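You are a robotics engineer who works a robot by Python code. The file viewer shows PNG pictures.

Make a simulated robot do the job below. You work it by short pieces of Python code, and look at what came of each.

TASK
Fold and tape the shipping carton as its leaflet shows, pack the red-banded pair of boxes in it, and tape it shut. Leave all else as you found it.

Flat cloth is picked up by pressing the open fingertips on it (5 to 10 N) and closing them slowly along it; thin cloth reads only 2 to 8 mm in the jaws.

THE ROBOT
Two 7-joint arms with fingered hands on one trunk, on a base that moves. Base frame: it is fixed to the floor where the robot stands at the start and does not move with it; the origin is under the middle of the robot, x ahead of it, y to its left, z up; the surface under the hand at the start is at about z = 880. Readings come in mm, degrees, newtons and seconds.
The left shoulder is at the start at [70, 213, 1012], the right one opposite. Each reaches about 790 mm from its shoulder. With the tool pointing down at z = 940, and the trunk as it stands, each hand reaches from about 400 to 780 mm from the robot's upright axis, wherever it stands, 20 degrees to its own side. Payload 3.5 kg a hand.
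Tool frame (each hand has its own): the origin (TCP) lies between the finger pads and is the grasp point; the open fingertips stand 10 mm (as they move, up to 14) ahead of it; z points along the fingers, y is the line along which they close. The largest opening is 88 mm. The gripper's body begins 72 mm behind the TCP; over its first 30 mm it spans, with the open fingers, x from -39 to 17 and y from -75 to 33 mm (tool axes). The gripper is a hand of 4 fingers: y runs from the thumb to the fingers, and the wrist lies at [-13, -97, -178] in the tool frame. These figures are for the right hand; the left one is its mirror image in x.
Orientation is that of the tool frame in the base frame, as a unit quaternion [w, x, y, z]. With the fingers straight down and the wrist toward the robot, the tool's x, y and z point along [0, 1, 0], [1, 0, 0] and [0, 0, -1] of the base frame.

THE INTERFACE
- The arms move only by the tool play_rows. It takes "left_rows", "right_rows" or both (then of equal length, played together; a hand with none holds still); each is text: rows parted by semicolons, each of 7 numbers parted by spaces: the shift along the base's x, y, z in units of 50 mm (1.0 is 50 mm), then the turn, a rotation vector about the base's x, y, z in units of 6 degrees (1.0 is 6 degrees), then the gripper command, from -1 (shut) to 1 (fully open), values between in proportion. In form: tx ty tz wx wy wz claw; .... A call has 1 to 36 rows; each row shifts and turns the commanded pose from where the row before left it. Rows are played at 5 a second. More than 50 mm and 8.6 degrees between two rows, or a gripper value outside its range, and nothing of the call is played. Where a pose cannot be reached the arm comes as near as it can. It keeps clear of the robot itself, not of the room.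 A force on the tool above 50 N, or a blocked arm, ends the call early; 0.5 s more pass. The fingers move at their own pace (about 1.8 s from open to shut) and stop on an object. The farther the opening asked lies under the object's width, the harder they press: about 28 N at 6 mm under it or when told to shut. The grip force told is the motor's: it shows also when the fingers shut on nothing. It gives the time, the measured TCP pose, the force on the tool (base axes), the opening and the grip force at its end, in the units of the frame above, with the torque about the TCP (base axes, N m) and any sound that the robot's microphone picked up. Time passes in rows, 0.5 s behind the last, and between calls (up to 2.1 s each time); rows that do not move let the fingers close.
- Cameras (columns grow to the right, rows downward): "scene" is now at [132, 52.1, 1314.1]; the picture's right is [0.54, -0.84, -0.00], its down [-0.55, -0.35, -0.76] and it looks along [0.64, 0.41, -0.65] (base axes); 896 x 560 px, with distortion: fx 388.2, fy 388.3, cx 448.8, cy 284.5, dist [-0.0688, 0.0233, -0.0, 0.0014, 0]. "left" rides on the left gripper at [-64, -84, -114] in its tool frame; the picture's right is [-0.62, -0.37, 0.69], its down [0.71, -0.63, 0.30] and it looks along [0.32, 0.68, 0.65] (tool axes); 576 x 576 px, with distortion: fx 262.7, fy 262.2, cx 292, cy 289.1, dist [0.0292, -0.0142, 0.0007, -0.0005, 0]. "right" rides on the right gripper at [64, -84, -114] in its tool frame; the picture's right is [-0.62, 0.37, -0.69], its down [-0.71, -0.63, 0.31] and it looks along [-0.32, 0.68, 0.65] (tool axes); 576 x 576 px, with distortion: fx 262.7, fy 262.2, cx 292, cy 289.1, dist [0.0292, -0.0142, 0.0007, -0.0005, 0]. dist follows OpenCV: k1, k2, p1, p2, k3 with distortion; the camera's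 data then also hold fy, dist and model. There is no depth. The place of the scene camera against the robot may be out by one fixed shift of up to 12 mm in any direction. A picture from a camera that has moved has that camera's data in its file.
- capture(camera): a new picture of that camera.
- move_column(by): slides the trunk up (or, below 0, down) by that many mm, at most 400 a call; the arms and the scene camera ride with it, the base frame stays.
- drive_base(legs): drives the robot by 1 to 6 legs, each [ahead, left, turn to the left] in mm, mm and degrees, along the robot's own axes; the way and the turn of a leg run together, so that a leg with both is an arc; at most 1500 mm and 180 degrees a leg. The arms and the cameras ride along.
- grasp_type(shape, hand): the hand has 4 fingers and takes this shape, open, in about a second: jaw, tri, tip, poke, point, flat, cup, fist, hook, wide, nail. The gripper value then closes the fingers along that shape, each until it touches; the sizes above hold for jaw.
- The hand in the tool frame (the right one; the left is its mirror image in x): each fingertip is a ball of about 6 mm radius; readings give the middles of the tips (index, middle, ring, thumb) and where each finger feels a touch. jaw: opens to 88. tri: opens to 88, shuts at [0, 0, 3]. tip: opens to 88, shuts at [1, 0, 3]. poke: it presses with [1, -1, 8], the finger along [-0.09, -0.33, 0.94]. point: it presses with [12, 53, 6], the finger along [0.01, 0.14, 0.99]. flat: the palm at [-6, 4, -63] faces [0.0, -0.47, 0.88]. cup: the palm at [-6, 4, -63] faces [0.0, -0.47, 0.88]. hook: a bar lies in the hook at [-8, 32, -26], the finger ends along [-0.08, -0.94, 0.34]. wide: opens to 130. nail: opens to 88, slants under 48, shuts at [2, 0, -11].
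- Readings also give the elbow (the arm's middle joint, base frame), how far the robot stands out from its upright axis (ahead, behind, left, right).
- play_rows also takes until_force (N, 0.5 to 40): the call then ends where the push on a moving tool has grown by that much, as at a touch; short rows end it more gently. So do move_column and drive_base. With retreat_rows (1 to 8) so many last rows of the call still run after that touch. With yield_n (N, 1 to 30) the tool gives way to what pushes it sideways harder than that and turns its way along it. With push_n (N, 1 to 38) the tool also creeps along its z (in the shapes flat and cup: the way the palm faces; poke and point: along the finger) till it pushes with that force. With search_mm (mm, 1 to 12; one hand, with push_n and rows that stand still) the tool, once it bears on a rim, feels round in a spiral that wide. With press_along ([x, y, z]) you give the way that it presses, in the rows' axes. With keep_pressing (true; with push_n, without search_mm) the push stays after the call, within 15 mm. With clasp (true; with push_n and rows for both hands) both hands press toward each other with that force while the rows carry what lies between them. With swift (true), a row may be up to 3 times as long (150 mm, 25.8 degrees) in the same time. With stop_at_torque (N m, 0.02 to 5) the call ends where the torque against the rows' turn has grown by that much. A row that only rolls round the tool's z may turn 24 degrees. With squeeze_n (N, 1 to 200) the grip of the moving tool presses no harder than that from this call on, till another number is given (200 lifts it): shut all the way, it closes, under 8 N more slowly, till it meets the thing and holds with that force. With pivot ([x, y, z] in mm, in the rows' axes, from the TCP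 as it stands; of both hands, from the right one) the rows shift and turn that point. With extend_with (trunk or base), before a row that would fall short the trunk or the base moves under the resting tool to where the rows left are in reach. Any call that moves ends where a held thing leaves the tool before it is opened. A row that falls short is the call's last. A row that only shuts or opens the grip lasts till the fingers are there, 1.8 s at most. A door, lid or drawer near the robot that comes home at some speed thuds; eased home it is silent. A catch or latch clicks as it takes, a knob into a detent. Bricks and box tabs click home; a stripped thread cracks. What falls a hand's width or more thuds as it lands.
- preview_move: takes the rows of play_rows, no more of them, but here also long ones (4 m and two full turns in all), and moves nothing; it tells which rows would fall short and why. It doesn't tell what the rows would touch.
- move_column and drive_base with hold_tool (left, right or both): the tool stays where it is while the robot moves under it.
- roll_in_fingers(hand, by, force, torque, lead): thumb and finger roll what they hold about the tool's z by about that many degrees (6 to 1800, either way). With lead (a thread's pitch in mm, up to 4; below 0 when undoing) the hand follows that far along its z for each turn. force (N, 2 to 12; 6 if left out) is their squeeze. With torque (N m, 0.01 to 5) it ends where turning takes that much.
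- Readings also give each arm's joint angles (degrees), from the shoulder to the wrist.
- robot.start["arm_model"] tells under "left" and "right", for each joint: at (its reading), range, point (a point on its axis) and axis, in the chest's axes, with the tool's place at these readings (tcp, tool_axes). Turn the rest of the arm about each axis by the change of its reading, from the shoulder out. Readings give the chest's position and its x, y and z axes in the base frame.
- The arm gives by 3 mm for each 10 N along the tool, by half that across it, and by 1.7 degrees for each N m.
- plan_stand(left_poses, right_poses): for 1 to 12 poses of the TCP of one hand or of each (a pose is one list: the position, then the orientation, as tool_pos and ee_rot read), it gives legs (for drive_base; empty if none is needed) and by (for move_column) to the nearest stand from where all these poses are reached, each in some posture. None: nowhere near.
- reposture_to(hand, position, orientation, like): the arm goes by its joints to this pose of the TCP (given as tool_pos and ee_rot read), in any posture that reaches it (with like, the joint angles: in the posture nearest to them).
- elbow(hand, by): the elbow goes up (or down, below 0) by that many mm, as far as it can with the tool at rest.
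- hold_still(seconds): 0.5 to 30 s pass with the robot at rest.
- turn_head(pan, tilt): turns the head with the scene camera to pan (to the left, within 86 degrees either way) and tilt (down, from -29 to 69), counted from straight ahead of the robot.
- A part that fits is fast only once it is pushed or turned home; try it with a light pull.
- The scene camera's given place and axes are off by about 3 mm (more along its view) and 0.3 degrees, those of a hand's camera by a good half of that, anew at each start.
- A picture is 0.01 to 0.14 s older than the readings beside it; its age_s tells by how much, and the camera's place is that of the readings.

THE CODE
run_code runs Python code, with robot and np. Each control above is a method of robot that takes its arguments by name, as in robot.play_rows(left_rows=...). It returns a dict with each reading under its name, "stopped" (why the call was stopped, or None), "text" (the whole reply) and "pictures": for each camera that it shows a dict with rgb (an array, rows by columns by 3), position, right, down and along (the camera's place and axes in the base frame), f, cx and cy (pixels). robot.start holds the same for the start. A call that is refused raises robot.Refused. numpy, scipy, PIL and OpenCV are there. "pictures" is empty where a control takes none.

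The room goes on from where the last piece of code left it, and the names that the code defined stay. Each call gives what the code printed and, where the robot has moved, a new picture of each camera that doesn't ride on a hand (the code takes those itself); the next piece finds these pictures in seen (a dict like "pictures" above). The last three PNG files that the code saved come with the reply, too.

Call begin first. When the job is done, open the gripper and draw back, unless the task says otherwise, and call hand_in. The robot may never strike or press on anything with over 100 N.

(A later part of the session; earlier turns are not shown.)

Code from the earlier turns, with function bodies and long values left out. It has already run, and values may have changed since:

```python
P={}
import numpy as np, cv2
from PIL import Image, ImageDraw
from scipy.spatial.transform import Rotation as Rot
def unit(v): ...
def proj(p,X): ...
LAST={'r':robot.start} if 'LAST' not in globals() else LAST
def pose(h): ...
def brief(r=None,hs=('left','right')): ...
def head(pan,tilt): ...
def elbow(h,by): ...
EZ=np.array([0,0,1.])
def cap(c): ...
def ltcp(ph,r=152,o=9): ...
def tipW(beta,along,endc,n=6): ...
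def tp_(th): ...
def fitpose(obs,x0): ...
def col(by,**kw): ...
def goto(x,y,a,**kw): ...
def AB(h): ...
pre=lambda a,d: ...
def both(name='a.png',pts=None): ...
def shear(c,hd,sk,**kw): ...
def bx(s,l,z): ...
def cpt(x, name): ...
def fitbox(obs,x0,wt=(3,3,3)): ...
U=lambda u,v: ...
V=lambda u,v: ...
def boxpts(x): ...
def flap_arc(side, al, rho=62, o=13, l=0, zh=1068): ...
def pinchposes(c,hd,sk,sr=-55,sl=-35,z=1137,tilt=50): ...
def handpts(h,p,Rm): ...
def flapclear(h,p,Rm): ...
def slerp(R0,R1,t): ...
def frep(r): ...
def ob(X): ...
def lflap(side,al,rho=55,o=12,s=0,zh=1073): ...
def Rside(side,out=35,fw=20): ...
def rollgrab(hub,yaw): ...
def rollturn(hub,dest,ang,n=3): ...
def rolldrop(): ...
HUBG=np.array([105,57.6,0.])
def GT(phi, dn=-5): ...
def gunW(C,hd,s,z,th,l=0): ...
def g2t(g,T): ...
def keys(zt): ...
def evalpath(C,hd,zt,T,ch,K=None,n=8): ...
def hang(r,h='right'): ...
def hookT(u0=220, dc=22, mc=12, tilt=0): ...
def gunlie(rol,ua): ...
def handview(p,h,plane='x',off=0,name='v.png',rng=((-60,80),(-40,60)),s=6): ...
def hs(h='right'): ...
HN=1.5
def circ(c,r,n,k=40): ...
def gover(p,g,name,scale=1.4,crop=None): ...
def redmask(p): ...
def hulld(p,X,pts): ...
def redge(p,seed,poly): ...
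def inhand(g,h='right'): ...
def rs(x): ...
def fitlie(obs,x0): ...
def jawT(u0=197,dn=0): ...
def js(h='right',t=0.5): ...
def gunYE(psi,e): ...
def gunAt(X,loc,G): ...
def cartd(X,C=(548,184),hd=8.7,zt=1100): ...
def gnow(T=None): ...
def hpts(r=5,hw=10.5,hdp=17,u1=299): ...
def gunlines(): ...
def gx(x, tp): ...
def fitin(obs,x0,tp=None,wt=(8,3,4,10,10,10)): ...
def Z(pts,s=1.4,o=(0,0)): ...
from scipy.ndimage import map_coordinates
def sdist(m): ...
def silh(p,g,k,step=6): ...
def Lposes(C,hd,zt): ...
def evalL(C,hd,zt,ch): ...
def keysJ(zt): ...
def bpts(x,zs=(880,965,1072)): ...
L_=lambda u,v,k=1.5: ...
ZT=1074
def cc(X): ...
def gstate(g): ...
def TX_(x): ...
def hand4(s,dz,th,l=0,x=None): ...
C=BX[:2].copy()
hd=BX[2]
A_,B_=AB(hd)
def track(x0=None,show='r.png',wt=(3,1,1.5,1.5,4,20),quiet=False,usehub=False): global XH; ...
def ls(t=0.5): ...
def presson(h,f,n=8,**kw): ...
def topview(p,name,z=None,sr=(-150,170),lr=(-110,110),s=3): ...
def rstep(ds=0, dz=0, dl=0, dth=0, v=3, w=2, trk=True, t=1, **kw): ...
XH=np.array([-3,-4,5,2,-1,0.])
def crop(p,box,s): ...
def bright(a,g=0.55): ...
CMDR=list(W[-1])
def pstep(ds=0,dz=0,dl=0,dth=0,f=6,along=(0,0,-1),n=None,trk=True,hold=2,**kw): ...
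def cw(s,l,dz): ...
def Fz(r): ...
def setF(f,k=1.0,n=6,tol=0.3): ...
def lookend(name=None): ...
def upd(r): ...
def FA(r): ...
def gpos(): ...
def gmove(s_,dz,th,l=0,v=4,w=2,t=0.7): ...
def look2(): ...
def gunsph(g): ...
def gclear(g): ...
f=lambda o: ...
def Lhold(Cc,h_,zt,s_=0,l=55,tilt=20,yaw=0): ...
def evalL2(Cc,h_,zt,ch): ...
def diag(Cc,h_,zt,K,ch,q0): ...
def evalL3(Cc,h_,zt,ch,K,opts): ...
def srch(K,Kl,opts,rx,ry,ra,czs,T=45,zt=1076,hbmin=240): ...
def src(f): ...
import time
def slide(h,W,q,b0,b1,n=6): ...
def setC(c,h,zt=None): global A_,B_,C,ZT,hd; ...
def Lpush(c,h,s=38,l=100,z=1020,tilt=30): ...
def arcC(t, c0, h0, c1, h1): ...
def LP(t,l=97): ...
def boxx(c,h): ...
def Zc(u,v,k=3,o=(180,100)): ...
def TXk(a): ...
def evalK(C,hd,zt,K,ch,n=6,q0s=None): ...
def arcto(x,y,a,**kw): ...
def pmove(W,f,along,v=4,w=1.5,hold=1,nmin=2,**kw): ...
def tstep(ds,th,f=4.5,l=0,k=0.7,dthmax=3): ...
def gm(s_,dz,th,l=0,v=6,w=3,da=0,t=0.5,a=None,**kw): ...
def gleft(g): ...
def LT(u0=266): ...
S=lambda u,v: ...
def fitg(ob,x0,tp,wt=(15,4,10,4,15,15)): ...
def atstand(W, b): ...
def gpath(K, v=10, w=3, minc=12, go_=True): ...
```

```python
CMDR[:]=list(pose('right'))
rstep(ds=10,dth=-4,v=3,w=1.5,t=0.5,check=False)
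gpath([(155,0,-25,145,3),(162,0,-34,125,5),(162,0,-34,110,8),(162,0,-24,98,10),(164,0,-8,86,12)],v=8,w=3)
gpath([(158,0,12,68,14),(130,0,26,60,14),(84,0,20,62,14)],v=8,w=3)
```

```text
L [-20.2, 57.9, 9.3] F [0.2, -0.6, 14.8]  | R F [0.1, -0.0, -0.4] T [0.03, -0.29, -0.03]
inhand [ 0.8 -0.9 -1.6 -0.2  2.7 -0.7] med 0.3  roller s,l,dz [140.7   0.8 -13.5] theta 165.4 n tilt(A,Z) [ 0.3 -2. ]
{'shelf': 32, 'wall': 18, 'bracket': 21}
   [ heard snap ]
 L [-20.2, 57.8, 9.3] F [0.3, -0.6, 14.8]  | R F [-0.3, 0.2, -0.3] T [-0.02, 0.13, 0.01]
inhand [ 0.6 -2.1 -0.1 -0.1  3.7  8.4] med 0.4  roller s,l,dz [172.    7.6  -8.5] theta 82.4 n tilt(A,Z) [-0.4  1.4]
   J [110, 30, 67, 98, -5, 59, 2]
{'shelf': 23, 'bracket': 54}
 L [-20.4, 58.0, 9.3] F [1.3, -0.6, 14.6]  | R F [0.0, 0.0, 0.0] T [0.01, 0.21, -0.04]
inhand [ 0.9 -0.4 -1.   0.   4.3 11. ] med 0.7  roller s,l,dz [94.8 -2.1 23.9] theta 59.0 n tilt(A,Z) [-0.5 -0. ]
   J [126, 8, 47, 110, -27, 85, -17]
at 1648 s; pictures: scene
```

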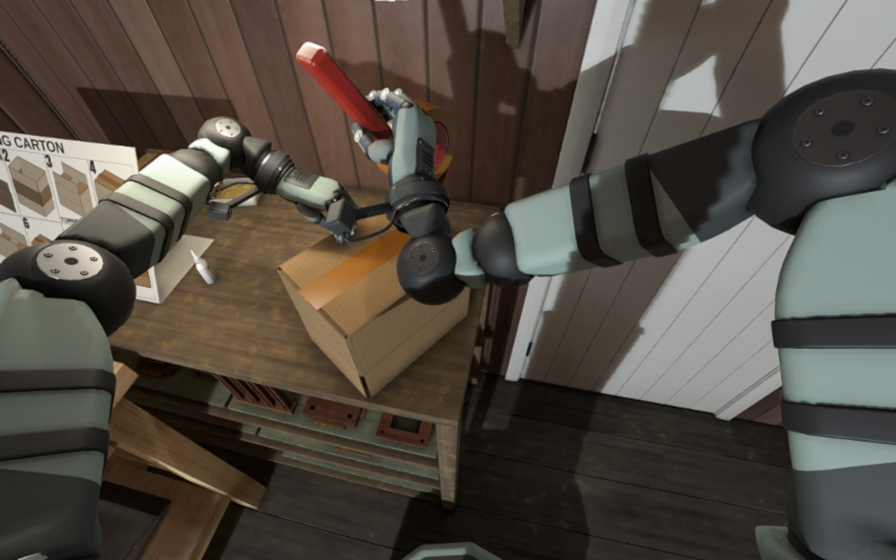

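```python
gpath([(125,0,28,60,12),(155,0,10,68,12),(162,0,-8,86,11)])
gpath([(162,0,-25,98,9),(162,0,-36,110,8),(162,0,-36,125,6),(155,0,-48,145,4)])
gm(141,-56,163,a=3,v=5,w=2.5)
h=pstep(f=3,along=-A_,n=5,hold=2); print(gpos())
```

```text
{'shelf': 21, 'bracket': 48}
 L [-20.2, 57.9, 9.3] F [0.1, -0.2, 15.1]  | R F [-0.2, 0.3, -0.6] T [0.01, 0.13, 0.0]
inhand [ 1.3 -2.1  0.2  0.2  7.   5.3] med 0.3  roller s,l,dz [182.   11.7  -7.8] theta 80.2 n tilt(A,Z) [-1.   2.5]
   J [103, 32, 77, 98, -1, 59, -4]
{'shelf': 33, 'wall': 34, 'bracket': 22}
 L [-20.2, 58.1, 9.3] F [-0.1, -0.3, 14.4]  | R F [0.1, 0.1, -0.1] T [0.01, -0.17, 0.0]
inhand [ 0.7 -1.3  1.4  1.3  5.3  2.2] med 0.3  roller s,l,dz [156.2  -5.1 -53.2] theta 143.5 n tilt(A,Z) [-2.  -0.1]
   J [84, 27, 111, 50, 41, 9, 30]
 L [-20.3, 58.2, 9.3] F [0.4, 0.1, 14.1]  | R F [-0.2, -0.3, -0.2] T [-0.0, -0.26, 0.01]
inhand [-0.3 -0.7  0.8  0.8  5.7  0.9] med 0.7  roller s,l,dz [143.8   3.  -63.7] theta 160.9 n tilt(A,Z) [ 0.7 -0.4]
   J [85, 15, 104, 20, 44, -12, 36] [480.0, -394.1, 1198.1]
 L [-20.2, 58.0, 9.3] F [0.6, -0.1, 13.6]  | R F [0.1, 0.3, -0.1] T [0.02, -0.28, 0.05]
inhand [-0.3 -0.6  0.4  0.4  5.  -0.2] med 0.4  roller s,l,dz [135.3  -0.8 -67.9] theta 159.8 n tilt(A,Z) [ 0.2 -1. ]
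(array([135.3,  -0.8, -67.9]), np.float64(159.77156867681288))
at 1665 s; pictures: scene
```

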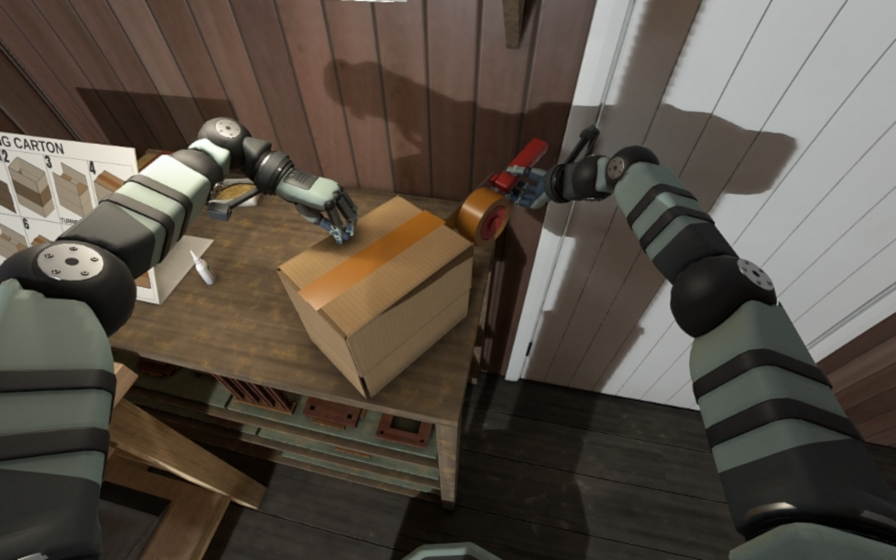

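```python
h=pstep(f=4.5,along=-A_,n=3,hold=2)
for i in range(14):
    s,th=gpos()
    h=pstep(dz=5,dth=1.2 if th<166 else 0.5,ds=0.8,f=4.3,along=-A_,n=4,hold=1)
    if gpos()[0][2]>-17: break
```

```text
L [-20.2, 57.9, 9.3] F [-0.2, -0.1, 13.2]  | R F [3.2, 0.0, 0.1] T [0.01, -0.38, 0.01]
inhand [ 0.7 -1.4 -0.7  0.2  5.  -3. ] med 0.5  roller s,l,dz [134.4  -1.  -78.5] theta 156.7 n tilt(A,Z) [ 0.5 -1.1]
 L [-20.2, 57.9, 9.3] F [-1.2, -0.3, 13.2]  | R F [3.9, 0.2, 0.1] T [0.0, -0.4, 0.04]
inhand [-1.4 -0.7  0.4  0.   4.1 -4.1] med 0.4  roller s,l,dz [133.7  -5.8 -75.5] theta 156.5 n tilt(A,Z) [-0.6 -1.4]
 L [-20.2, 57.9, 9.3] F [-1.4, 0.1, 13.6]  | R F [4.2, -0.4, -0.2] T [0.03, -0.49, 0.03]
inhand [-1.6 -0.4 -0.4  0.2  4.5 -6.8] med 0.4  roller s,l,dz [133.6  -3.9 -74.2] theta 154.9 n tilt(A,Z) [-0.3 -1. ]
 L [-20.2, 57.9, 9.3] F [-0.8, -0.5, 13.8]  | R F [4.9, 0.1, -0.2] T [0.01, -0.48, 0.0]
inhand [-1.5 -1.4 -0.2  0.3  4.4 -6.7] med 0.3  roller s,l,dz [133.1  -3.8 -66.3] theta 156.1 n tilt(A,Z) [-0.5 -0.7]
 L [-20.2, 57.9, 9.3] F [-1.0, -0.4, 13.9]  | R F [4.6, -0.2, -0.1] T [0.02, -0.53, 0.04]
inhand [-1.4 -0.1 -0.6 -0.6  5.5 -8.3] med 0.4  roller s,l,dz [134.7  -0.8 -63.6] theta 155.5 n tilt(A,Z) [ 0.9 -1.2]
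   [ heard rip ]
 L [-20.2, 58.0, 9.3] F [-0.6, -0.5, 13.6]  | R F [4.2, -0.1, -0.4] T [0.01, -0.53, 0.01]
inhand [-0.2 -0.8 -0.1 -0.4  5.  -8.2] med 0.3  roller s,l,dz [134.   -1.7 -53.9] theta 157.1 n tilt(A,Z) [ 0.1 -1.3]
 L [-20.2, 58.0, 9.3] F [-0.7, 0.1, 14.2]  | R F [4.4, 0.1, -0.6] T [0.02, -0.55, -0.01]
inhand [-0.2 -0.3 -0.7 -0.2  4.5 -8.3] med 0.3  roller s,l,dz [133.5  -3.2 -46.5] theta 158.0 n tilt(A,Z) [-0.3 -1.2]
   [ heard rip ]
 L [-20.2, 58.0, 9.3] F [-1.3, -0.8, 13.4]  | R F [4.7, -0.3, -0.4] T [-0.01, -0.55, 0.03]
inhand [ 0.1 -1.5 -0.4 -0.2  4.1 -6.9] med 0.4  roller s,l,dz [133.7  -6.2 -31.9] theta 160.9 n tilt(A,Z) [-1.1 -1.4]
   [ heard rip ]
 L [-20.3, 57.9, 9.3] F [-1.2, -0.4, 13.9]  | R F [4.6, 0.1, -0.3] T [-0.0, -0.46, 0.03]
inhand [ 0.2 -0.5  0.4 -0.2  5.2 -6.7] med 0.3  roller s,l,dz [133.1  -0.4 -21.9] theta 162.2 n tilt(A,Z) [ 0.2 -1.2]
 L [-20.3, 57.9, 9.3] F [-1.2, -0.3, 13.4]  | R F [4.1, -0.1, -0.7] T [0.01, -0.47, 0.03]
inhand [ 0.3 -1.  -0.2  0.2  4.1 -6.8] med 0.3  roller s,l,dz [133.2  -3.7 -13.1] theta 163.4 n tilt(A,Z) [-1.1 -1. ]
at 1683 s; pictures: scene
```

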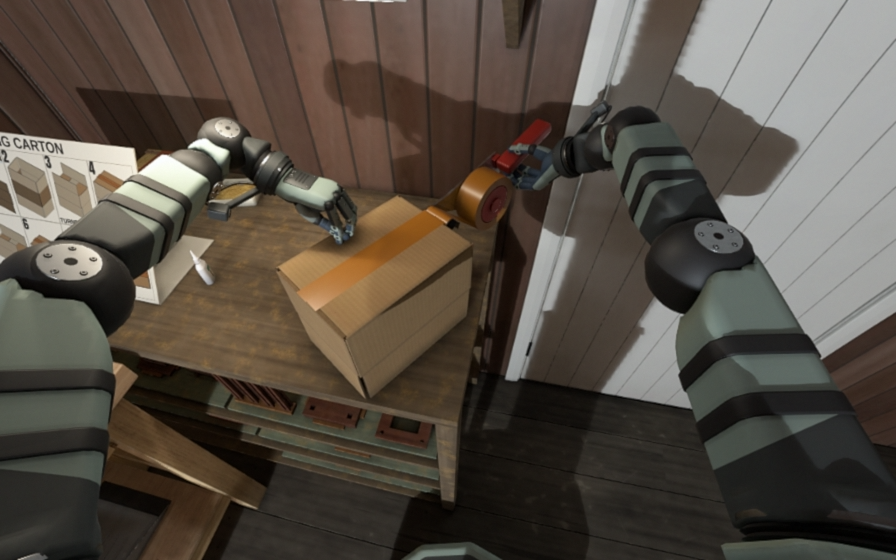

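```python
CMDR[:]=list(pose('right'))
rstep(ds=9,dth=-5,v=3,w=1.5,t=0.5,check=False)
for k in [(143,-14,148),(144,-18,134),(144,-24,122),(144,-24,110),(144,-18,98),(146,-6,86),(146,8,72),(134,22,62)]:
    gm(*k,v=7,w=3,da=0.7)
```

```text
L [-20.3, 57.8, 9.3] F [0.2, 0.1, 14.0]  | R F [-0.0, 0.1, -0.4] T [0.01, -0.3, -0.01]
inhand [ 0.6 -1.5  0.8 -0.4  6.  -2.9] med 0.3  roller s,l,dz [138.2   3.6 -14.2] theta 162.9 n tilt(A,Z) [ 0.9 -1.3]
 L [-19.8, 57.5, 7.8] F [0.2, -0.3, 12.9]  | R F [0.1, 0.1, 0.0] T [0.0, -0.21, 0.04]
inhand [ 2.3 -2.2 -0.2 -0.1  4.1 -1.9] med 0.4  roller s,l,dz [143.5  -7.7 -11.5] theta 148.3 n tilt(A,Z) [-1.4 -0.7]
   J [94, 27, 96, 50, 42, -2, 49] [479.8, -455.2, 1239.1]
 L [-19.8, 57.5, 7.7] F [1.0, -0.3, 13.2]  | R F [-0.3, -0.2, -0.1] T [0.0, -0.17, 0.01]
inhand [ 0.8 -1.4  0.1  0.6  5.  -1.5] med 0.4  roller s,l,dz [143.3  -1.4 -21.2] theta 133.7 n tilt(A,Z) [-0.4  1.1]
   J [96, 32, 94, 67, 38, 14, 48] [480.3, -478.2, 1246.7]
 L [-19.8, 57.5, 7.8] F [0.3, -0.3, 13.4]  | R F [-0.1, 0.0, 0.1] T [0.0, -0.11, 0.01]
inhand [-0.7 -0.6 -1.   0.6  5.1 -0.4] med 0.3  roller s,l,dz [144.2   2.5 -21.5] theta 122.6 n tilt(A,Z) [ 0.6 -0.1]
   J [100, 32, 90, 76, 38, 26, 45] [477.1, -478.4, 1261.4]
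 L [-19.8, 57.5, 7.8] F [0.9, -0.2, 13.4]  | R F [0.3, -0.0, 0.1] T [0.01, -0.03, 0.03]
inhand [-0.1 -1.7 -0.7 -0.1  5.6  0.6] med 0.4  roller s,l,dz [143.4   1.8 -24.2] theta 110.1 n tilt(A,Z) [0.5 0.5]
   J [102, 33, 88, 86, 34, 38, 39] [474.1, -486.0, 1270.4]
 L [-19.8, 57.6, 7.8] F [0.6, -0.3, 13.2]  | R F [0.4, 0.1, -0.5] T [0.02, 0.01, 0.01]
inhand [ 2.1 -2.6 -0.1  0.8  5.1  3.4] med 0.4  roller s,l,dz [133.8  -1.7 -13. ] theta 100.1 n tilt(A,Z) [-0.7 -0.5]
   J [106, 31, 85, 94, 32, 49, 34] [472.4, -475.4, 1284.9]
 L [-19.8, 57.6, 7.8] F [0.9, -1.0, 13.2]  | R F [0.2, 0.4, 0.2] T [-0.01, 0.12, 0.0]
inhand [ 1.  -3.4  0.1  0.7  6.1  6. ] med 0.5  roller s,l,dz [139.8   3.1  -6. ] theta 87.8 n tilt(A,Z) [-0.2  1.2]
   J [111, 29, 75, 100, 23, 60, 25] [468.6, -468.4, 1307.6]
 L [-20.0, 59.1, 7.5] F [0.0, -1.3, 14.9]  | R F [0.3, 0.0, -0.3] T [-0.01, 0.21, 0.01]
inhand [ 0.3 -3.2  1.8 -0.3 11.1  5.3] med 0.7  roller s,l,dz [154.6  18.3   8. ] theta 70.5 n tilt(A,Z) [-0.9  4.8]
   J [120, 22, 63, 104, 15, 70, 17] [453.7, -443.2, 1344.8]
 L [-19.9, 59.2, 7.5] F [1.1, -0.8, 14.8]  | R F [0.0, -0.3, 0.0] T [-0.01, 0.23, -0.01]
inhand [-1.2 -2.9  2.2  0.3  9.2  7.9] med 0.5  roller s,l,dz [126.9  -5.9  19.7] theta 63.8 n tilt(A,Z) [ 0.7 -1.8]
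   J [114, 20, 76, 108, 28, 78, 10] [458.1, -423.4, 1328.8]
at 1704 s; pictures: scene
```

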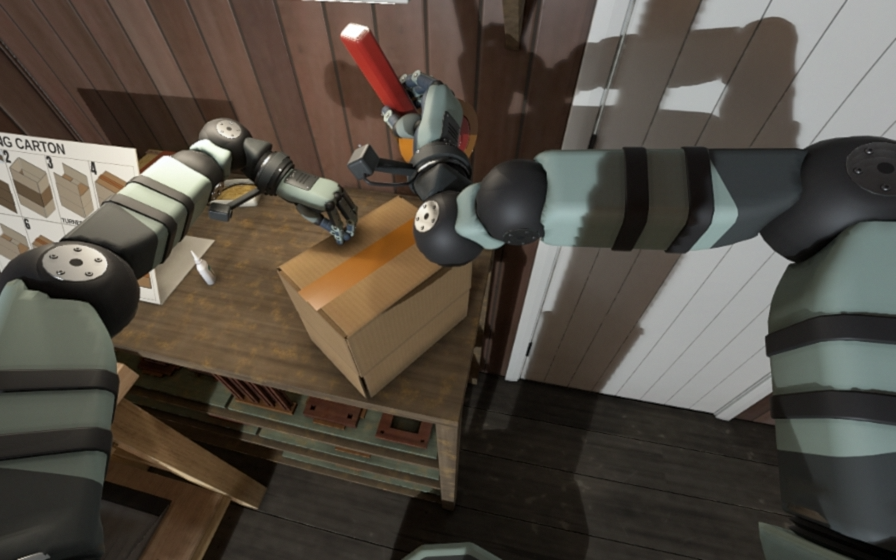

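```python
gm(96,15,62,v=6,w=3)
NR=0
for i in range(5):
    s,th=gpos(); h=tstep(float(np.clip(100-s[0],-12,6)),60,f=4.5)
    if h: print('HEARD',h); break
```

```text
L [-20.0, 59.3, 7.5] F [1.1, -0.6, 14.9]  | R F [-0.1, -0.0, -0.1] T [-0.01, 0.21, 0.01]
inhand [-1.7 -1.3  1.5 -0.3 14.9  2.5] med 1.2  roller s,l,dz [112.5  19.7  22.7] theta 56.6 n tilt(A,Z) [-2.9  4.5]
   J [112, 16, 77, 109, 28, 84, 8] [458.1, -399.4, 1322.1]
 L [-20.0, 59.3, 7.5] F [1.3, -0.3, 14.3]  | R F [0.4, 0.1, 1.8] T [0.04, 0.08, -0.01]
inhand [-2.4 -1.2  2.2  1.3 14.7  2.2] med 0.9  roller s,l,dz [104.7   8.1  16.6] theta 59.0 n tilt(A,Z) [-2.3  0.9]
   [ heard rip ]
 L [-20.0, 59.3, 7.5] F [1.7, -0.2, 14.5]  | R F [-0.4, 0.2, 4.4] T [0.04, -0.07, 0.01]
inhand [-1.3 -2.8  2.2  0.9 13.7  2.7] med 0.6  roller s,l,dz [96.8 -2.4 14.1] theta 60.4 n tilt(A,Z) [ 0.3 -0.8]
HEARD rip
at 1710 s; pictures: scene
```

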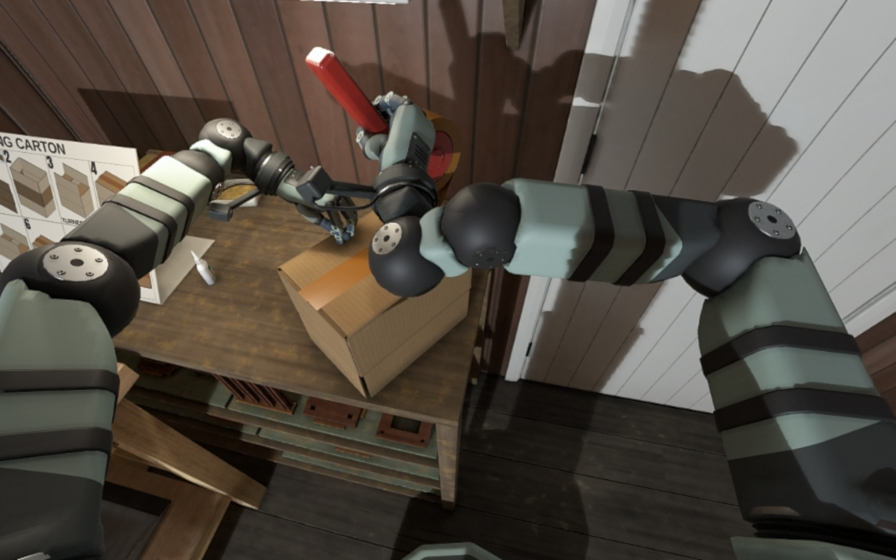

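```python
def tstep(ds,th,f=4.5,l=0,k=0.7,dthmax=3,tw=3,t4=-3):
    s,t0=gpos(); g=gx(XH,pose('right'))
    G1=gunW(C,hd,s[0]+ds,ZT+s[2],t0+np.clip(th-t0,-dthmax,dthmax),s[1]+(l-s[1])*k)
    G0=gunW(C,hd,s[0],ZT+s[2],t0,s[1]); E=Rot.from_matrix(g[1]@G0[1].T).as_rotvec()*(1-k)
    x=np.array(XH,float); x[4]+=np.clip(t4-x[4],-tw,tw)
    W=g2t((G1[0],Rot.from_rotvec(E).as_matrix()@G1[1]),TX_(x))
    return pmove(W,f,-EZ)
for i in range(7):
    s,th=gpos(); h=tstep(-12,58,f=4.5)
    if gpos()[0][0]<42: break
brief(hs=('right',))
```

```text
L [-20.0, 59.3, 7.5] F [1.5, -0.3, 14.0]  | R F [-0.2, 0.2, 4.2] T [0.02, -0.07, 0.03]
inhand [-1.7 -2.4  1.8 -0.1 15.8 -2.4] med 1.5  roller s,l,dz [98.8 15.7 21.7] theta 53.0 n tilt(A,Z) [-2.2  4.2]
   [ heard rip ]
 L [-20.1, 59.3, 7.5] F [2.3, 0.0, 13.8]  | R F [-0.4, -0.0, 5.8] T [0.02, -0.1, 0.0]
inhand [-1.3 -2.   3.2  0.1 14.7 -2.1] med 1.1  roller s,l,dz [89.3 12.7 19.3] theta 55.7 n tilt(A,Z) [-1.9  2.8]
 L [-20.1, 59.3, 7.5] F [1.8, -0.1, 13.7]  | R F [0.1, 0.3, 7.0] T [-0.03, -0.18, 0.06]
inhand [-1.6 -1.3  3.1 -0.1 13.6 -3.1] med 1.0  roller s,l,dz [79.4  9.4 16.5] theta 57.2 n tilt(A,Z) [-1.7  2.4]
 L [-20.1, 59.3, 7.5] F [0.7, -0.1, 14.3]  | R F [0.7, 0.3, 5.7] T [-0.06, -0.28, 0.02]
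inhand [-3.6 -0.9  2.6 -0.5 13.2 -6. ] med 1.1  roller s,l,dz [80.2 10.8 19.6] theta 54.6 n tilt(A,Z) [-1.6  2.7]
   [ heard rip ]
 L [-20.0, 59.2, 7.5] F [1.8, 0.3, 13.4]  | R F [0.5, 0.0, 7.8] T [-0.08, -0.39, 0.01]
inhand [-2.7 -1.8  3.7 -0.  12.3 -7.5] med 1.1  roller s,l,dz [69.6 11.7 18.4] theta 56.6 n tilt(A,Z) [-2.   2.7]
 L [-20.1, 59.2, 7.5] F [1.7, -0.1, 13.5]  | R F [0.8, -0.1, 7.9] T [-0.06, -0.39, 0.0]
inhand [ -2.3  -1.1   2.6   0.7  17.7 -13.6] med 1.5  roller s,l,dz [76.2 31.5 29.6] theta 51.7 n tilt(A,Z) [-6.2  7.3]
   [ heard rip ]
 L [-20.2, 59.0, 7.5] F [2.1, -0.4, 14.1]  | R F [0.4, 0.2, 9.3] T [-0.06, -0.41, 0.04]
inhand [-3.7 -1.4  1.3  0.1 17.3 -9.6] med 1.4  roller s,l,dz [50.1 18.2 20.7] theta 58.7 n tilt(A,Z) [-2.2  5.2]
 R pos [ 513.1   14.  1280.7] y [0.82, -0.44, 0.37] z [0.53, 0.83, -0.18] F [0.9, 0.3, 5.2] T [-0.24, -0.34, 0.04] w 14.7 g 20.9 J [87, 7, 108, 109, 29, 98, -12]
at 1721 s; pictures: scene
```

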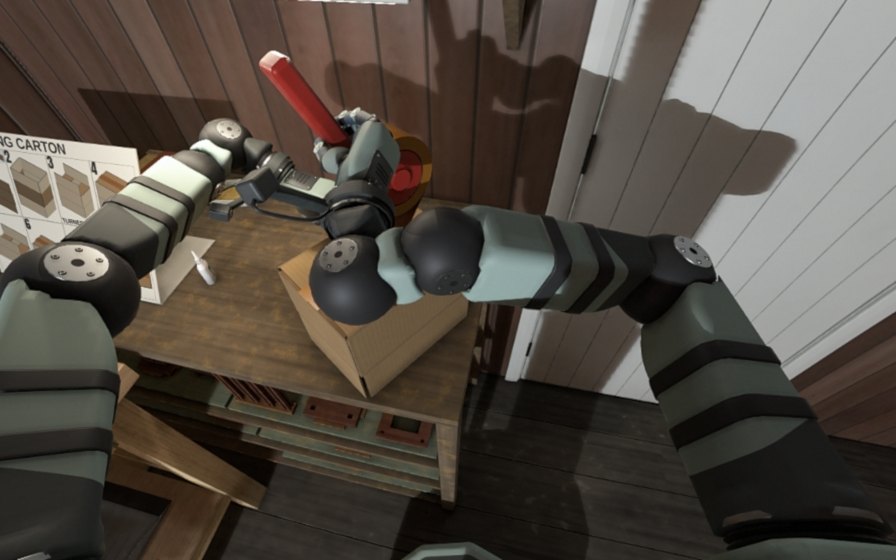

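```python
CMDR[:]=list(pose('right')); rstep(dz=3,dth=-3,trk=False,t=0.5,check=False)
g=track(show='r.png'); gstate(g)
pr=cap('right'); P['t1']=pr; P['t1pose']=pose('right')
m=redmask(pr); print(type(m),m.dtype if hasattr(m,'dtype') else None)
a=pr['rgb'].copy(); Image.fromarray(np.hstack([bright(a),np.dstack([m*255]*3).astype(np.uint8)])).save('a.png')
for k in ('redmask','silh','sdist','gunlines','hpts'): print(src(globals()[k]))
```

```text
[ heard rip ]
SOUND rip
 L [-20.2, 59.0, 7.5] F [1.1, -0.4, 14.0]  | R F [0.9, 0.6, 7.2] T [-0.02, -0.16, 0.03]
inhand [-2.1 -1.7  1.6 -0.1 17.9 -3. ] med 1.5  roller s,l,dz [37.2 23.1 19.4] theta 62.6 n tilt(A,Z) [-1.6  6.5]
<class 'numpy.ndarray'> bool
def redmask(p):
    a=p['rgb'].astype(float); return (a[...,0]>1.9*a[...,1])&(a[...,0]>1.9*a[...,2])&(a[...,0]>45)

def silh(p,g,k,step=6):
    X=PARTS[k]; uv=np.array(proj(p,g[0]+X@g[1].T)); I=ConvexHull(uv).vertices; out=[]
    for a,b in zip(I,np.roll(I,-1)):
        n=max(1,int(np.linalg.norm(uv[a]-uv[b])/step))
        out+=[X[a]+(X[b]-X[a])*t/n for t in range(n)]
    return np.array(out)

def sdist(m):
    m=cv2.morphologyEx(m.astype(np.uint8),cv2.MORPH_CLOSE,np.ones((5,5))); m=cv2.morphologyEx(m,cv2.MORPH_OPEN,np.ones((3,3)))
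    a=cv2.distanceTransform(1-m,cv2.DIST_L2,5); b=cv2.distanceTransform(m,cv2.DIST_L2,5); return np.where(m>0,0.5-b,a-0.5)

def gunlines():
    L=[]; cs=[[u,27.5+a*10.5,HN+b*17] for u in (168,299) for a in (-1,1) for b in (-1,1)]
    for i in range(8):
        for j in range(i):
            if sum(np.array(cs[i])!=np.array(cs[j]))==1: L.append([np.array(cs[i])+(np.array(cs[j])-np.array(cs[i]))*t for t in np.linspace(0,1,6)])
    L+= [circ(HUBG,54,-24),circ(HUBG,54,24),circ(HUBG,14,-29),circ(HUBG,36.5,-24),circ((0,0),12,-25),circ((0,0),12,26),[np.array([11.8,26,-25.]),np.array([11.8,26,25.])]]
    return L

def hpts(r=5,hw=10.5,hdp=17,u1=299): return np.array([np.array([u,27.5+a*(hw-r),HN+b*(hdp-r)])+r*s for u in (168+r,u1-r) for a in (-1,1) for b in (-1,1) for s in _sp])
at 1723 s; pictures: scene, r.png, a.png
```

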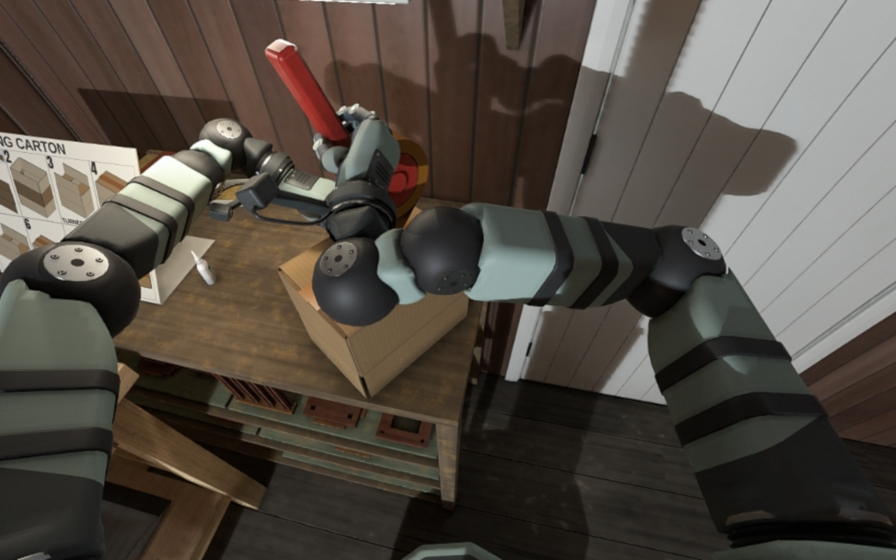

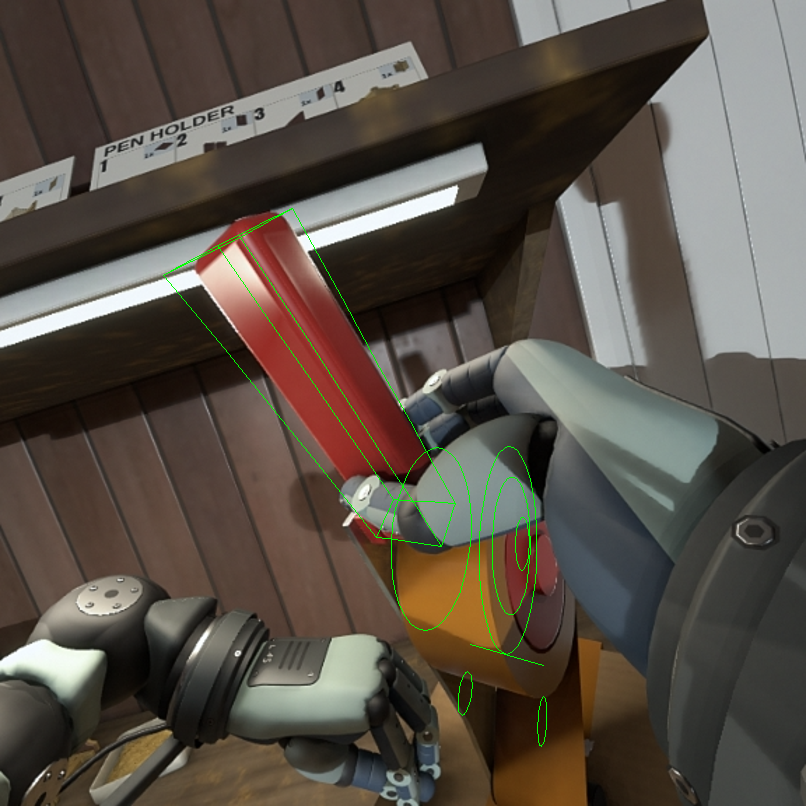

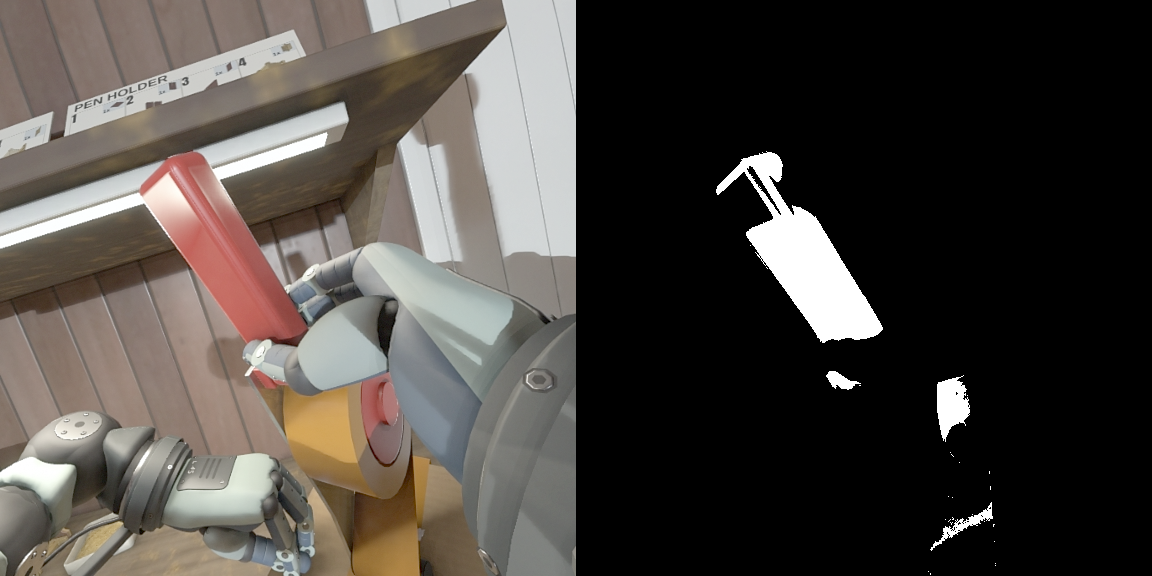

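```python
from scipy.optimize import minimize
OCC=np.zeros((576,576),np.uint8)
cv2.fillPoly(OCC,[(np.array([(335,500),(345,470),(385,468),(415,465),(425,445),(395,405),(430,365),(520,332),(600,360),(700,400),(806,430),(806,806),(675,806),(640,720),(640,675),(590,632),(555,570),(537,528),(450,560),(415,560),(385,540),(345,525)])/1.4).astype(np.int32)],1)
def edgepts(gc,gR,U1=299):
    # model edge points and tangents in the gun frame; gc: camera centre in gun frame
    X=[];T=[];Wt=[]
    def cyl(a,b,r,sg,n,w):
        a=np.array(a,float);b=np.array(b,float); t=unit(b-a); o=np.cross(t,(a+b)/2-gc); o=o/np.linalg.norm(o)
        if o@np.array(sg)<0: o=-o
        X.append(a+(b-a)*np.linspace(0,1,n)[:,None]+o*r); T.append(np.tile(t,(n,1))); Wt.append(np.full(n,w))
    cyl((205,22,HN+12),(U1-7,22,HN+12),5,(0,-1,1),22,1); cyl((205,33,HN-12),(U1-7,33,HN-12),5,(0,1,-1),22,1)
    cyl((U1-5,22,HN-10),(U1-5,22,HN+10),5,(1,0,0),6,1); cyl((U1-5,23,HN-12),(U1-5,32,HN-12),5,(1,0,0),3,1)
    cyl((HUBG[0],HUBG[1],-20),(HUBG[0],HUBG[1],20),54,(-1,0,0),10,1)
    for r,nn,k,w in ((54,-24,70,1),(36.5,-24,50,1)):
        a=np.linspace(0,2*np.pi,k,endpoint=False); Pp=np.c_[HUBG[0]+r*np.cos(a),HUBG[1]+r*np.sin(a),np.full(k,nn)]
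        X.append(Pp); T.append(np.c_[-np.sin(a),np.cos(a),0*a]); Wt.append(np.full(k,w))
    return np.vstack(X),np.vstack(T),np.concatenate(Wt)
def gradf(p,sig):
    a=np.log(p['rgb'].astype(np.float32)+12); L=a.mean(2,keepdims=True); a=np.concatenate([L*0.9,(a-L)*2.2],2)
    a=cv2.GaussianBlur(a,(0,0),sig); gx_=cv2.Sobel(a,cv2.CV_32F,1,0)/8*sig; gy_=cv2.Sobel(a,cv2.CV_32F,0,1)/8*sig
    return (gx_*gx_).sum(2),(gx_*gy_).sum(2),(gy_*gy_).sum(2)
def escore(x,p,tp,Gf):
    g=gx(x,tp); cpos=np.array(p['position']); X,T,Wt=edgepts((cpos-g[0])@g[1],g[1])
    Xw=g[0]+X@g[1].T; uv=np.array(proj(p,np.vstack([Xw,Xw+T@g[1].T]))); n=len(X); d=uv[n:]-uv[:n]; uv=uv[:n]
    d/=np.linalg.norm(d,axis=1,keepdims=True); nx,ny=-d[:,1],d[:,0]
    ok=(uv>1).all(1)&(uv<574).all(1); iu=np.clip(uv.round().astype(int),0,575); ok&=OCC[iu[:,1],iu[:,0]]==0
    a,b,c=[map_coordinates(m,[uv[:,1],uv[:,0]],order=1) for m in Gf]
    en=np.sqrt(np.maximum(a*nx*nx+2*b*nx*ny+c*ny*ny,0)); et=np.sqrt(np.maximum(a*ny*ny-2*b*nx*ny+c*nx*nx,0))
    e=np.maximum(en-2*et,0); sc=e/(e+0.09)
    return float((Wt*ok*(sc-0.18)).sum())
XM=np.array([-2,-1.5,1.5,0,0,0.]); SG=np.array([4,1.5,3,0.8,99,99])
def track2(p=None,tp=None,show='r.png',quiet=False,full=False):
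    p=p or cap('right'); tp=tp or pose('right'); G3=gradf(p,3.0); G1=gradf(p,1.3)
    pri=lambda x:0.5*(((x-np.r_[XM[:4],0,0])/SG)**2).sum()
    cand=[]
    rv=np.arange(-22,26,2.5) if full else XH[4]+np.arange(-10,10.1,2.5); rn=np.arange(-18,38,2.5) if full else XH[5]+np.arange(-12.5,12.6,2.5)
    for a in rv:
        for b in rn:
            x=np.r_[XM[:4],a,b]; cand.append((escore(x,p,tp,G3),x))
    cand.sort(key=lambda c:-c[0]); best_=None
    for _,x in cand[:2]:
        for Gf,st in ((G3,2.0),(G1,0.8)):
            o=minimize(lambda x:-escore(x,p,tp,Gf)+pri(x),x,method='Nelder-Mead',options=dict(initial_simplex=np.vstack([x,x+np.diag([1.5,0.6,1,0.3,1,1])*st]),xatol=0.1,fatol=0.05,maxfev=220)); x=o.x
        if best_ is None or o.fun<best_[0]: best_=(o.fun,x)
    XH[:]=best_[1]; XM[:3]=0.8*XM[:3]+0.2*XH[:3]; g=gx(XH,tp)
    if not quiet: print('inhand',np.round(XH,1),'sc',round(-best_[0]),end=' ')
    if show: gover(p,g,show)
    return g
t0=time.time(); g=track2(P['t1'],P['t1pose'],full=True); gstate(g); print(time.time()-t0,HN,HUBG)
```

```text
inhand [ 0.3 -0.6  0.6  0.1  8.4  6.5] sc 52  roller s,l,dz [ 5.  -8.7 12.7] theta 72.3 n tilt(A,Z) [ 3.  -1.9]
3.0777034759521484 1.5 [105.   57.6   0. ]
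at 1723 s; pictures: r.png
```

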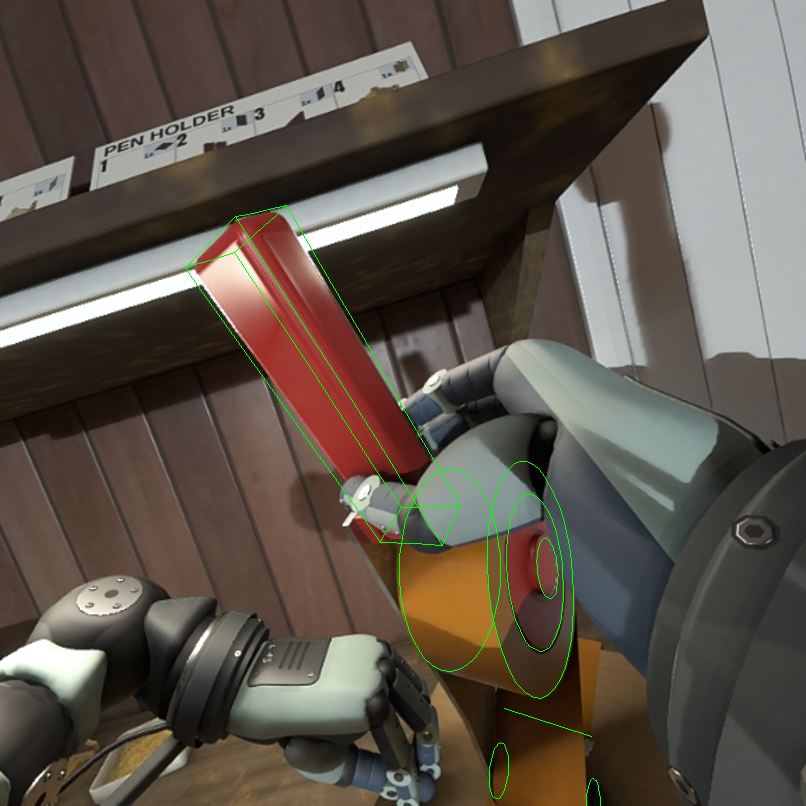

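```python
track_old=track
def track(x0=None,show=None,**kw): return track2(show=show)
for i in range(3):
    s,th=gpos(); tstep(float(np.clip(10-s[0],-6,6)),58,f=4,dthmax=4,tw=2)
brief(hs=('right',))
```

```text
L [-20.2, 59.1, 7.5] F [1.6, -0.4, 14.3]  | R F [-0.2, 0.1, 6.9] T [0.01, 0.0, -0.01]
inhand [ 0.6 -1.4  0.8  0.1  4.7  8.3] sc 53  roller s,l,dz [  3.  -10.   12.6] theta 70.2 n tilt(A,Z) [ 1.7 -2.3]
 L [-20.2, 59.1, 7.5] F [1.0, -0.6, 14.6]  | R F [-0.4, -0.2, 3.4] T [-0.06, 0.06, 0.0]
inhand [ 1.  -1.3  0.6  0.3  2.   8.1] sc 54  roller s,l,dz [10.3 -7.1 13.2] theta 66.2 n tilt(A,Z) [ 1.  -1.7]
   [ heard rip ]
 L [-20.2, 59.2, 7.5] F [1.2, -0.6, 14.3]  | R F [-0.6, -0.2, 3.8] T [-0.04, 0.01, 0.02]
inhand [ 0.7 -0.4  0.9  0.4  1.9  4.5] sc 54  roller s,l,dz [21.3  4.9 13.7] theta 58.5 n tilt(A,Z) [-1.1  1.1]
 R pos [ 487.5   28.1 1269.6] y [0.72, -0.36, 0.59] z [0.45, 0.89, -0.01] F [0.2, -0.6, 0.6] T [-0.03, 0.03, 0.02] w 14.5 g 20.9 J [111, 4, 76, 110, 28, 97, 16]
at 1728 s; pictures: scene
```

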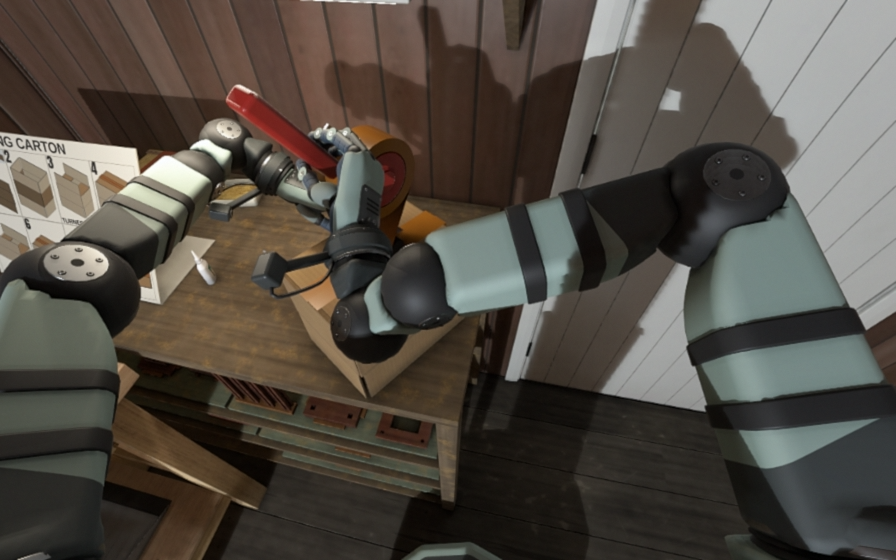

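```python
b2=np.array([-128,5,-14.]); b0=np.array(LAST['r']['robot x, y, heading'])
for t in (0.25,0.6,1.0):
    arcto(*(b0+(b2-b0)*t),hold_tool='both'); r=ls(); gstate(track())
col(1125-LAST['r']['chest position'][2],hold_tool='both'); r=ls(); gstate(track()); print(r.get('left_still pressing with')); brief()
head(8,40)
pl=cap('left'); topview(pl,'b.png',z=1075,s=2)
```

```text
base [3.1, -205.1, 11.6] None
 L [-20.1, 58.2, 7.6] F [3.6, -0.3, 13.6]  | R F [-0.0, 0.1, 4.7] T [-0.05, -0.05, 0.01]
inhand [-0.6 -0.7  1.2  0.4  2.6  3.9] sc 56  roller s,l,dz [22.5  8.2 13.3] theta 58.1 n tilt(A,Z) [-1.2  1.7]
base [-52.0, -120.8, 1.7] None
 L [-23.6, 58.6, 8.2] F [2.6, -1.1, 13.6]  | R F [0.5, -0.4, 3.1] T [-0.01, -0.08, 0.0]
inhand [-0.8 -1.5 -0.   0.3  2.4  4.2] sc 56  roller s,l,dz [18.4  8.4 12.4] theta 58.2 n tilt(A,Z) [-1.1  1.5]
   [ heard rip ]
base [-58.7, -108.0, 1.1] None
 L [-23.9, 58.8, 8.1] F [3.0, -0.3, 14.0]  | R F [-0.2, 0.1, 4.6] T [-0.07, -0.07, 0.01]
inhand [ 0.2 -0.7 -0.1  0.1  2.7  4.3] sc 56  roller s,l,dz [17.7  9.1 13. ] theta 58.2 n tilt(A,Z) [-1.3  1.8]
   > left_touch: [-, [5.5, 3.7, 4.1], -, -]
   > right_touch: [[4.8, 11.4, 3.4], [-7.9, 9.5, 2.4], [-22.3, 8.5, -1.5], [0.3, -11.2, 2.4]]
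   > stops so far: 2
chest [-55.6, -111.4, 1125.3] [-688.0, 152.0]
 L [-24.3, 58.6, 8.2] F [4.7, -0.4, 13.6]  | R F [-0.0, -0.2, 4.0] T [-0.05, -0.05, 0.01]
inhand [-0.4 -0.9  0.6  0.2  2.7  4.8] sc 54  roller s,l,dz [15.4  9.7 13.1] theta 58.7 n tilt(A,Z) [-1.3  1.9]
14
 L pos [ 543.4   65.5 1082.2] y [0.06, -0.94, 0.35] z [0.04, -0.35, -0.94] F [4.5, -2.5, 14.1] T [-0.08, -0.13, 0.0] w 0.0 g 28.1 J [116, 32, 45, 51, -19, -76, -72]
 R pos [ 483.7   32.5 1270.5] y [0.72, -0.36, 0.59] z [0.45, 0.89, -0.0] F [0.0, 0.1, 0.8] T [-0.07, -0.02, 0.01] w 15.2 g 20.9 J [154, -9, 37, 105, 7, 62, 55]
at 1740 s; pictures: scene, b.png
```

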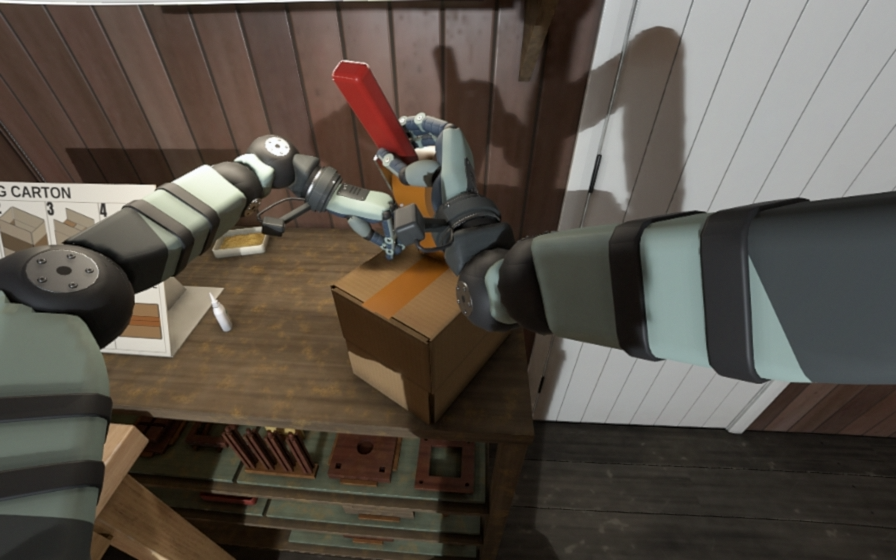

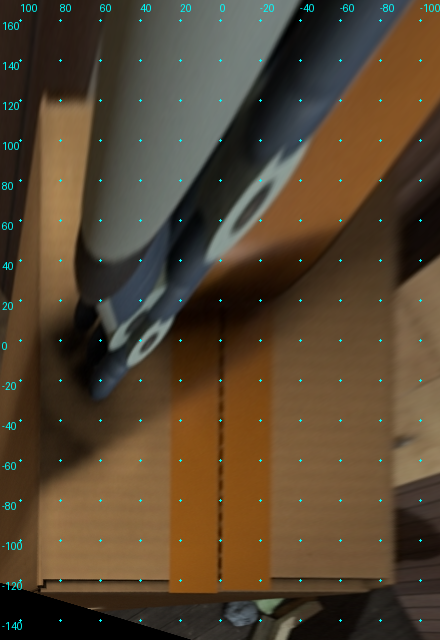

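```python
r=arcto(-100,-50,-6,hold_tool='both'); print([ (k,v) for k,v in r.items() if isinstance(v,str) and k not in ('text',)]); brief()
r=arcto(-130,-5,-12,hold_tool='both'); print([ (k,v) for k,v in r.items() if isinstance(v,str) and k not in ('text',)]); brief(); ls(); gstate(track())
```

```text
base [-91.3, -66.2, -4.6] None
[('left_shape', 'jaw'), ('right_shape', 'jaw'), ('cut short', 'leg 1')]
 L pos [ 539.6   69.9 1081.8] y [0.06, -0.93, 0.35] z [0.04, -0.35, -0.94] F [2.4, -0.7, 13.1] T [-0.06, -0.1, 0.01] w 0.0 g 27.8 J [115, 32, 45, 48, -18, -74, -71]
 R pos [ 481.8   34.8 1270.9] y [0.72, -0.36, 0.59] z [0.45, 0.89, -0.0] F [-0.3, -0.1, -0.5] T [-0.06, -0.01, 0.01] w 14.6 g 20.5 J [153, -16, 24, 98, -13, 59, 54]
base [-96.2, -56.5, -5.4] None
[('left_shape', 'jaw'), ('right_shape', 'jaw'), ('cut short', 'leg 1')]
 L pos [ 539.8   69.6 1081.8] y [0.06, -0.94, 0.35] z [0.04, -0.35, -0.94] F [2.3, -0.9, 15.1] T [-0.06, -0.08, -0.04] w 0.0 g 27.8 J [115, 32, 44, 47, -17, -73, -71]
 R pos [ 482.    35.2 1270.9] y [0.72, -0.36, 0.59] z [0.45, 0.89, -0.0] F [-0.5, -0.2, 0.0] T [-0.11, 0.03, -0.02] w 14.6 g 21.2 J [153, -17, 23, 96, -14, 58, 54]
 L [-29.4, 60.8, 7.8] F [2.0, -0.4, 14.3]  | R F [-0.7, 0.2, 4.5] T [-0.01, -0.04, 0.03]
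inhand [ 0.3 -0.6 -0.1  0.3  2.   5. ] sc 53  roller s,l,dz [12.2 11.  12.5] theta 59.0 n tilt(A,Z) [-1.1  1.3]
at 1743 s; pictures: scene
```

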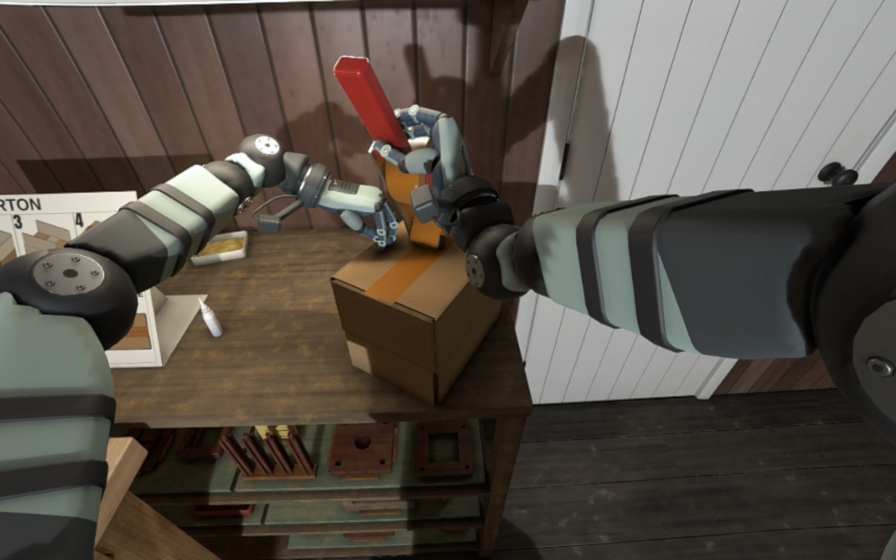

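```python
print(LAST['r']['right_elbow']); elbow('right',-110); brief(hs=('right',)); print(LAST['r']['right_elbow'])
r=arcto(-130,-8,-11,hold_tool='both'); print(r.get('cut short')); brief(); ls(); gstate(track())
pl=cap('left'); topview(pl,'b.png',z=1075,s=2)
```

```text
[107.1, -193.2, 1362.0]
   > left_touch: [-, [5.5, 3.9, 2.4], -, -]
   > right_touch: [[5.0, 11.5, 2.7], [-8.5, 10.1, 3.4], [-22.8, 8.9, -0.1], [0.5, -11.8, 2.3]]
   > stops so far: 2
elbow [209.1, -346.8, 1251.2]
 R pos [ 483.    35.  1271.2] y [0.72, -0.37, 0.59] z [0.46, 0.89, -0.0] F [0.1, 0.7, -0.6] T [-0.06, 0.01, 0.02] w 14.6 g 21.2 J [118, 15, 67, 96, -22, 47, -15]
 R pos [ 483.    35.  1271.2] y [0.72, -0.37, 0.59] z [0.46, 0.89, -0.0] F [0.1, 0.7, -0.6] T [-0.06, 0.01, 0.02] w 14.6 g 21.2 J [118, 15, 67, 96, -22, 47, -15]
[209.1, -346.8, 1251.2]
base [-132.2, -7.8, -11.2] None
None
 L pos [ 539.7   69.5 1081.8] y [0.06, -0.94, 0.35] z [0.04, -0.35, -0.94] F [2.2, -1.1, 13.2] T [-0.04, -0.08, -0.01] w 0.0 g 28.2 J [112, 31, 46, 40, -16, -74, -70]
 R pos [ 481.8   36.8 1270.6] y [0.72, -0.36, 0.59] z [0.45, 0.89, -0.01] F [-1.2, -0.4, 0.6] T [-0.01, -0.02, 0.02] w 14.5 g 20.9 J [116, 12, 65, 85, -24, 35, -12]
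 L [-29.4, 60.5, 7.8] F [1.3, -0.5, 13.5]  | R F [-0.3, -0.2, 3.9] T [-0.02, -0.05, -0.01]
inhand [-0.  -1.   0.6  0.5  1.3  5.3] sc 55  roller s,l,dz [10.6  7.6 12.9] theta 59.0 n tilt(A,Z) [-0.7  0.5]
at 1747 s; pictures: scene, b.png
```

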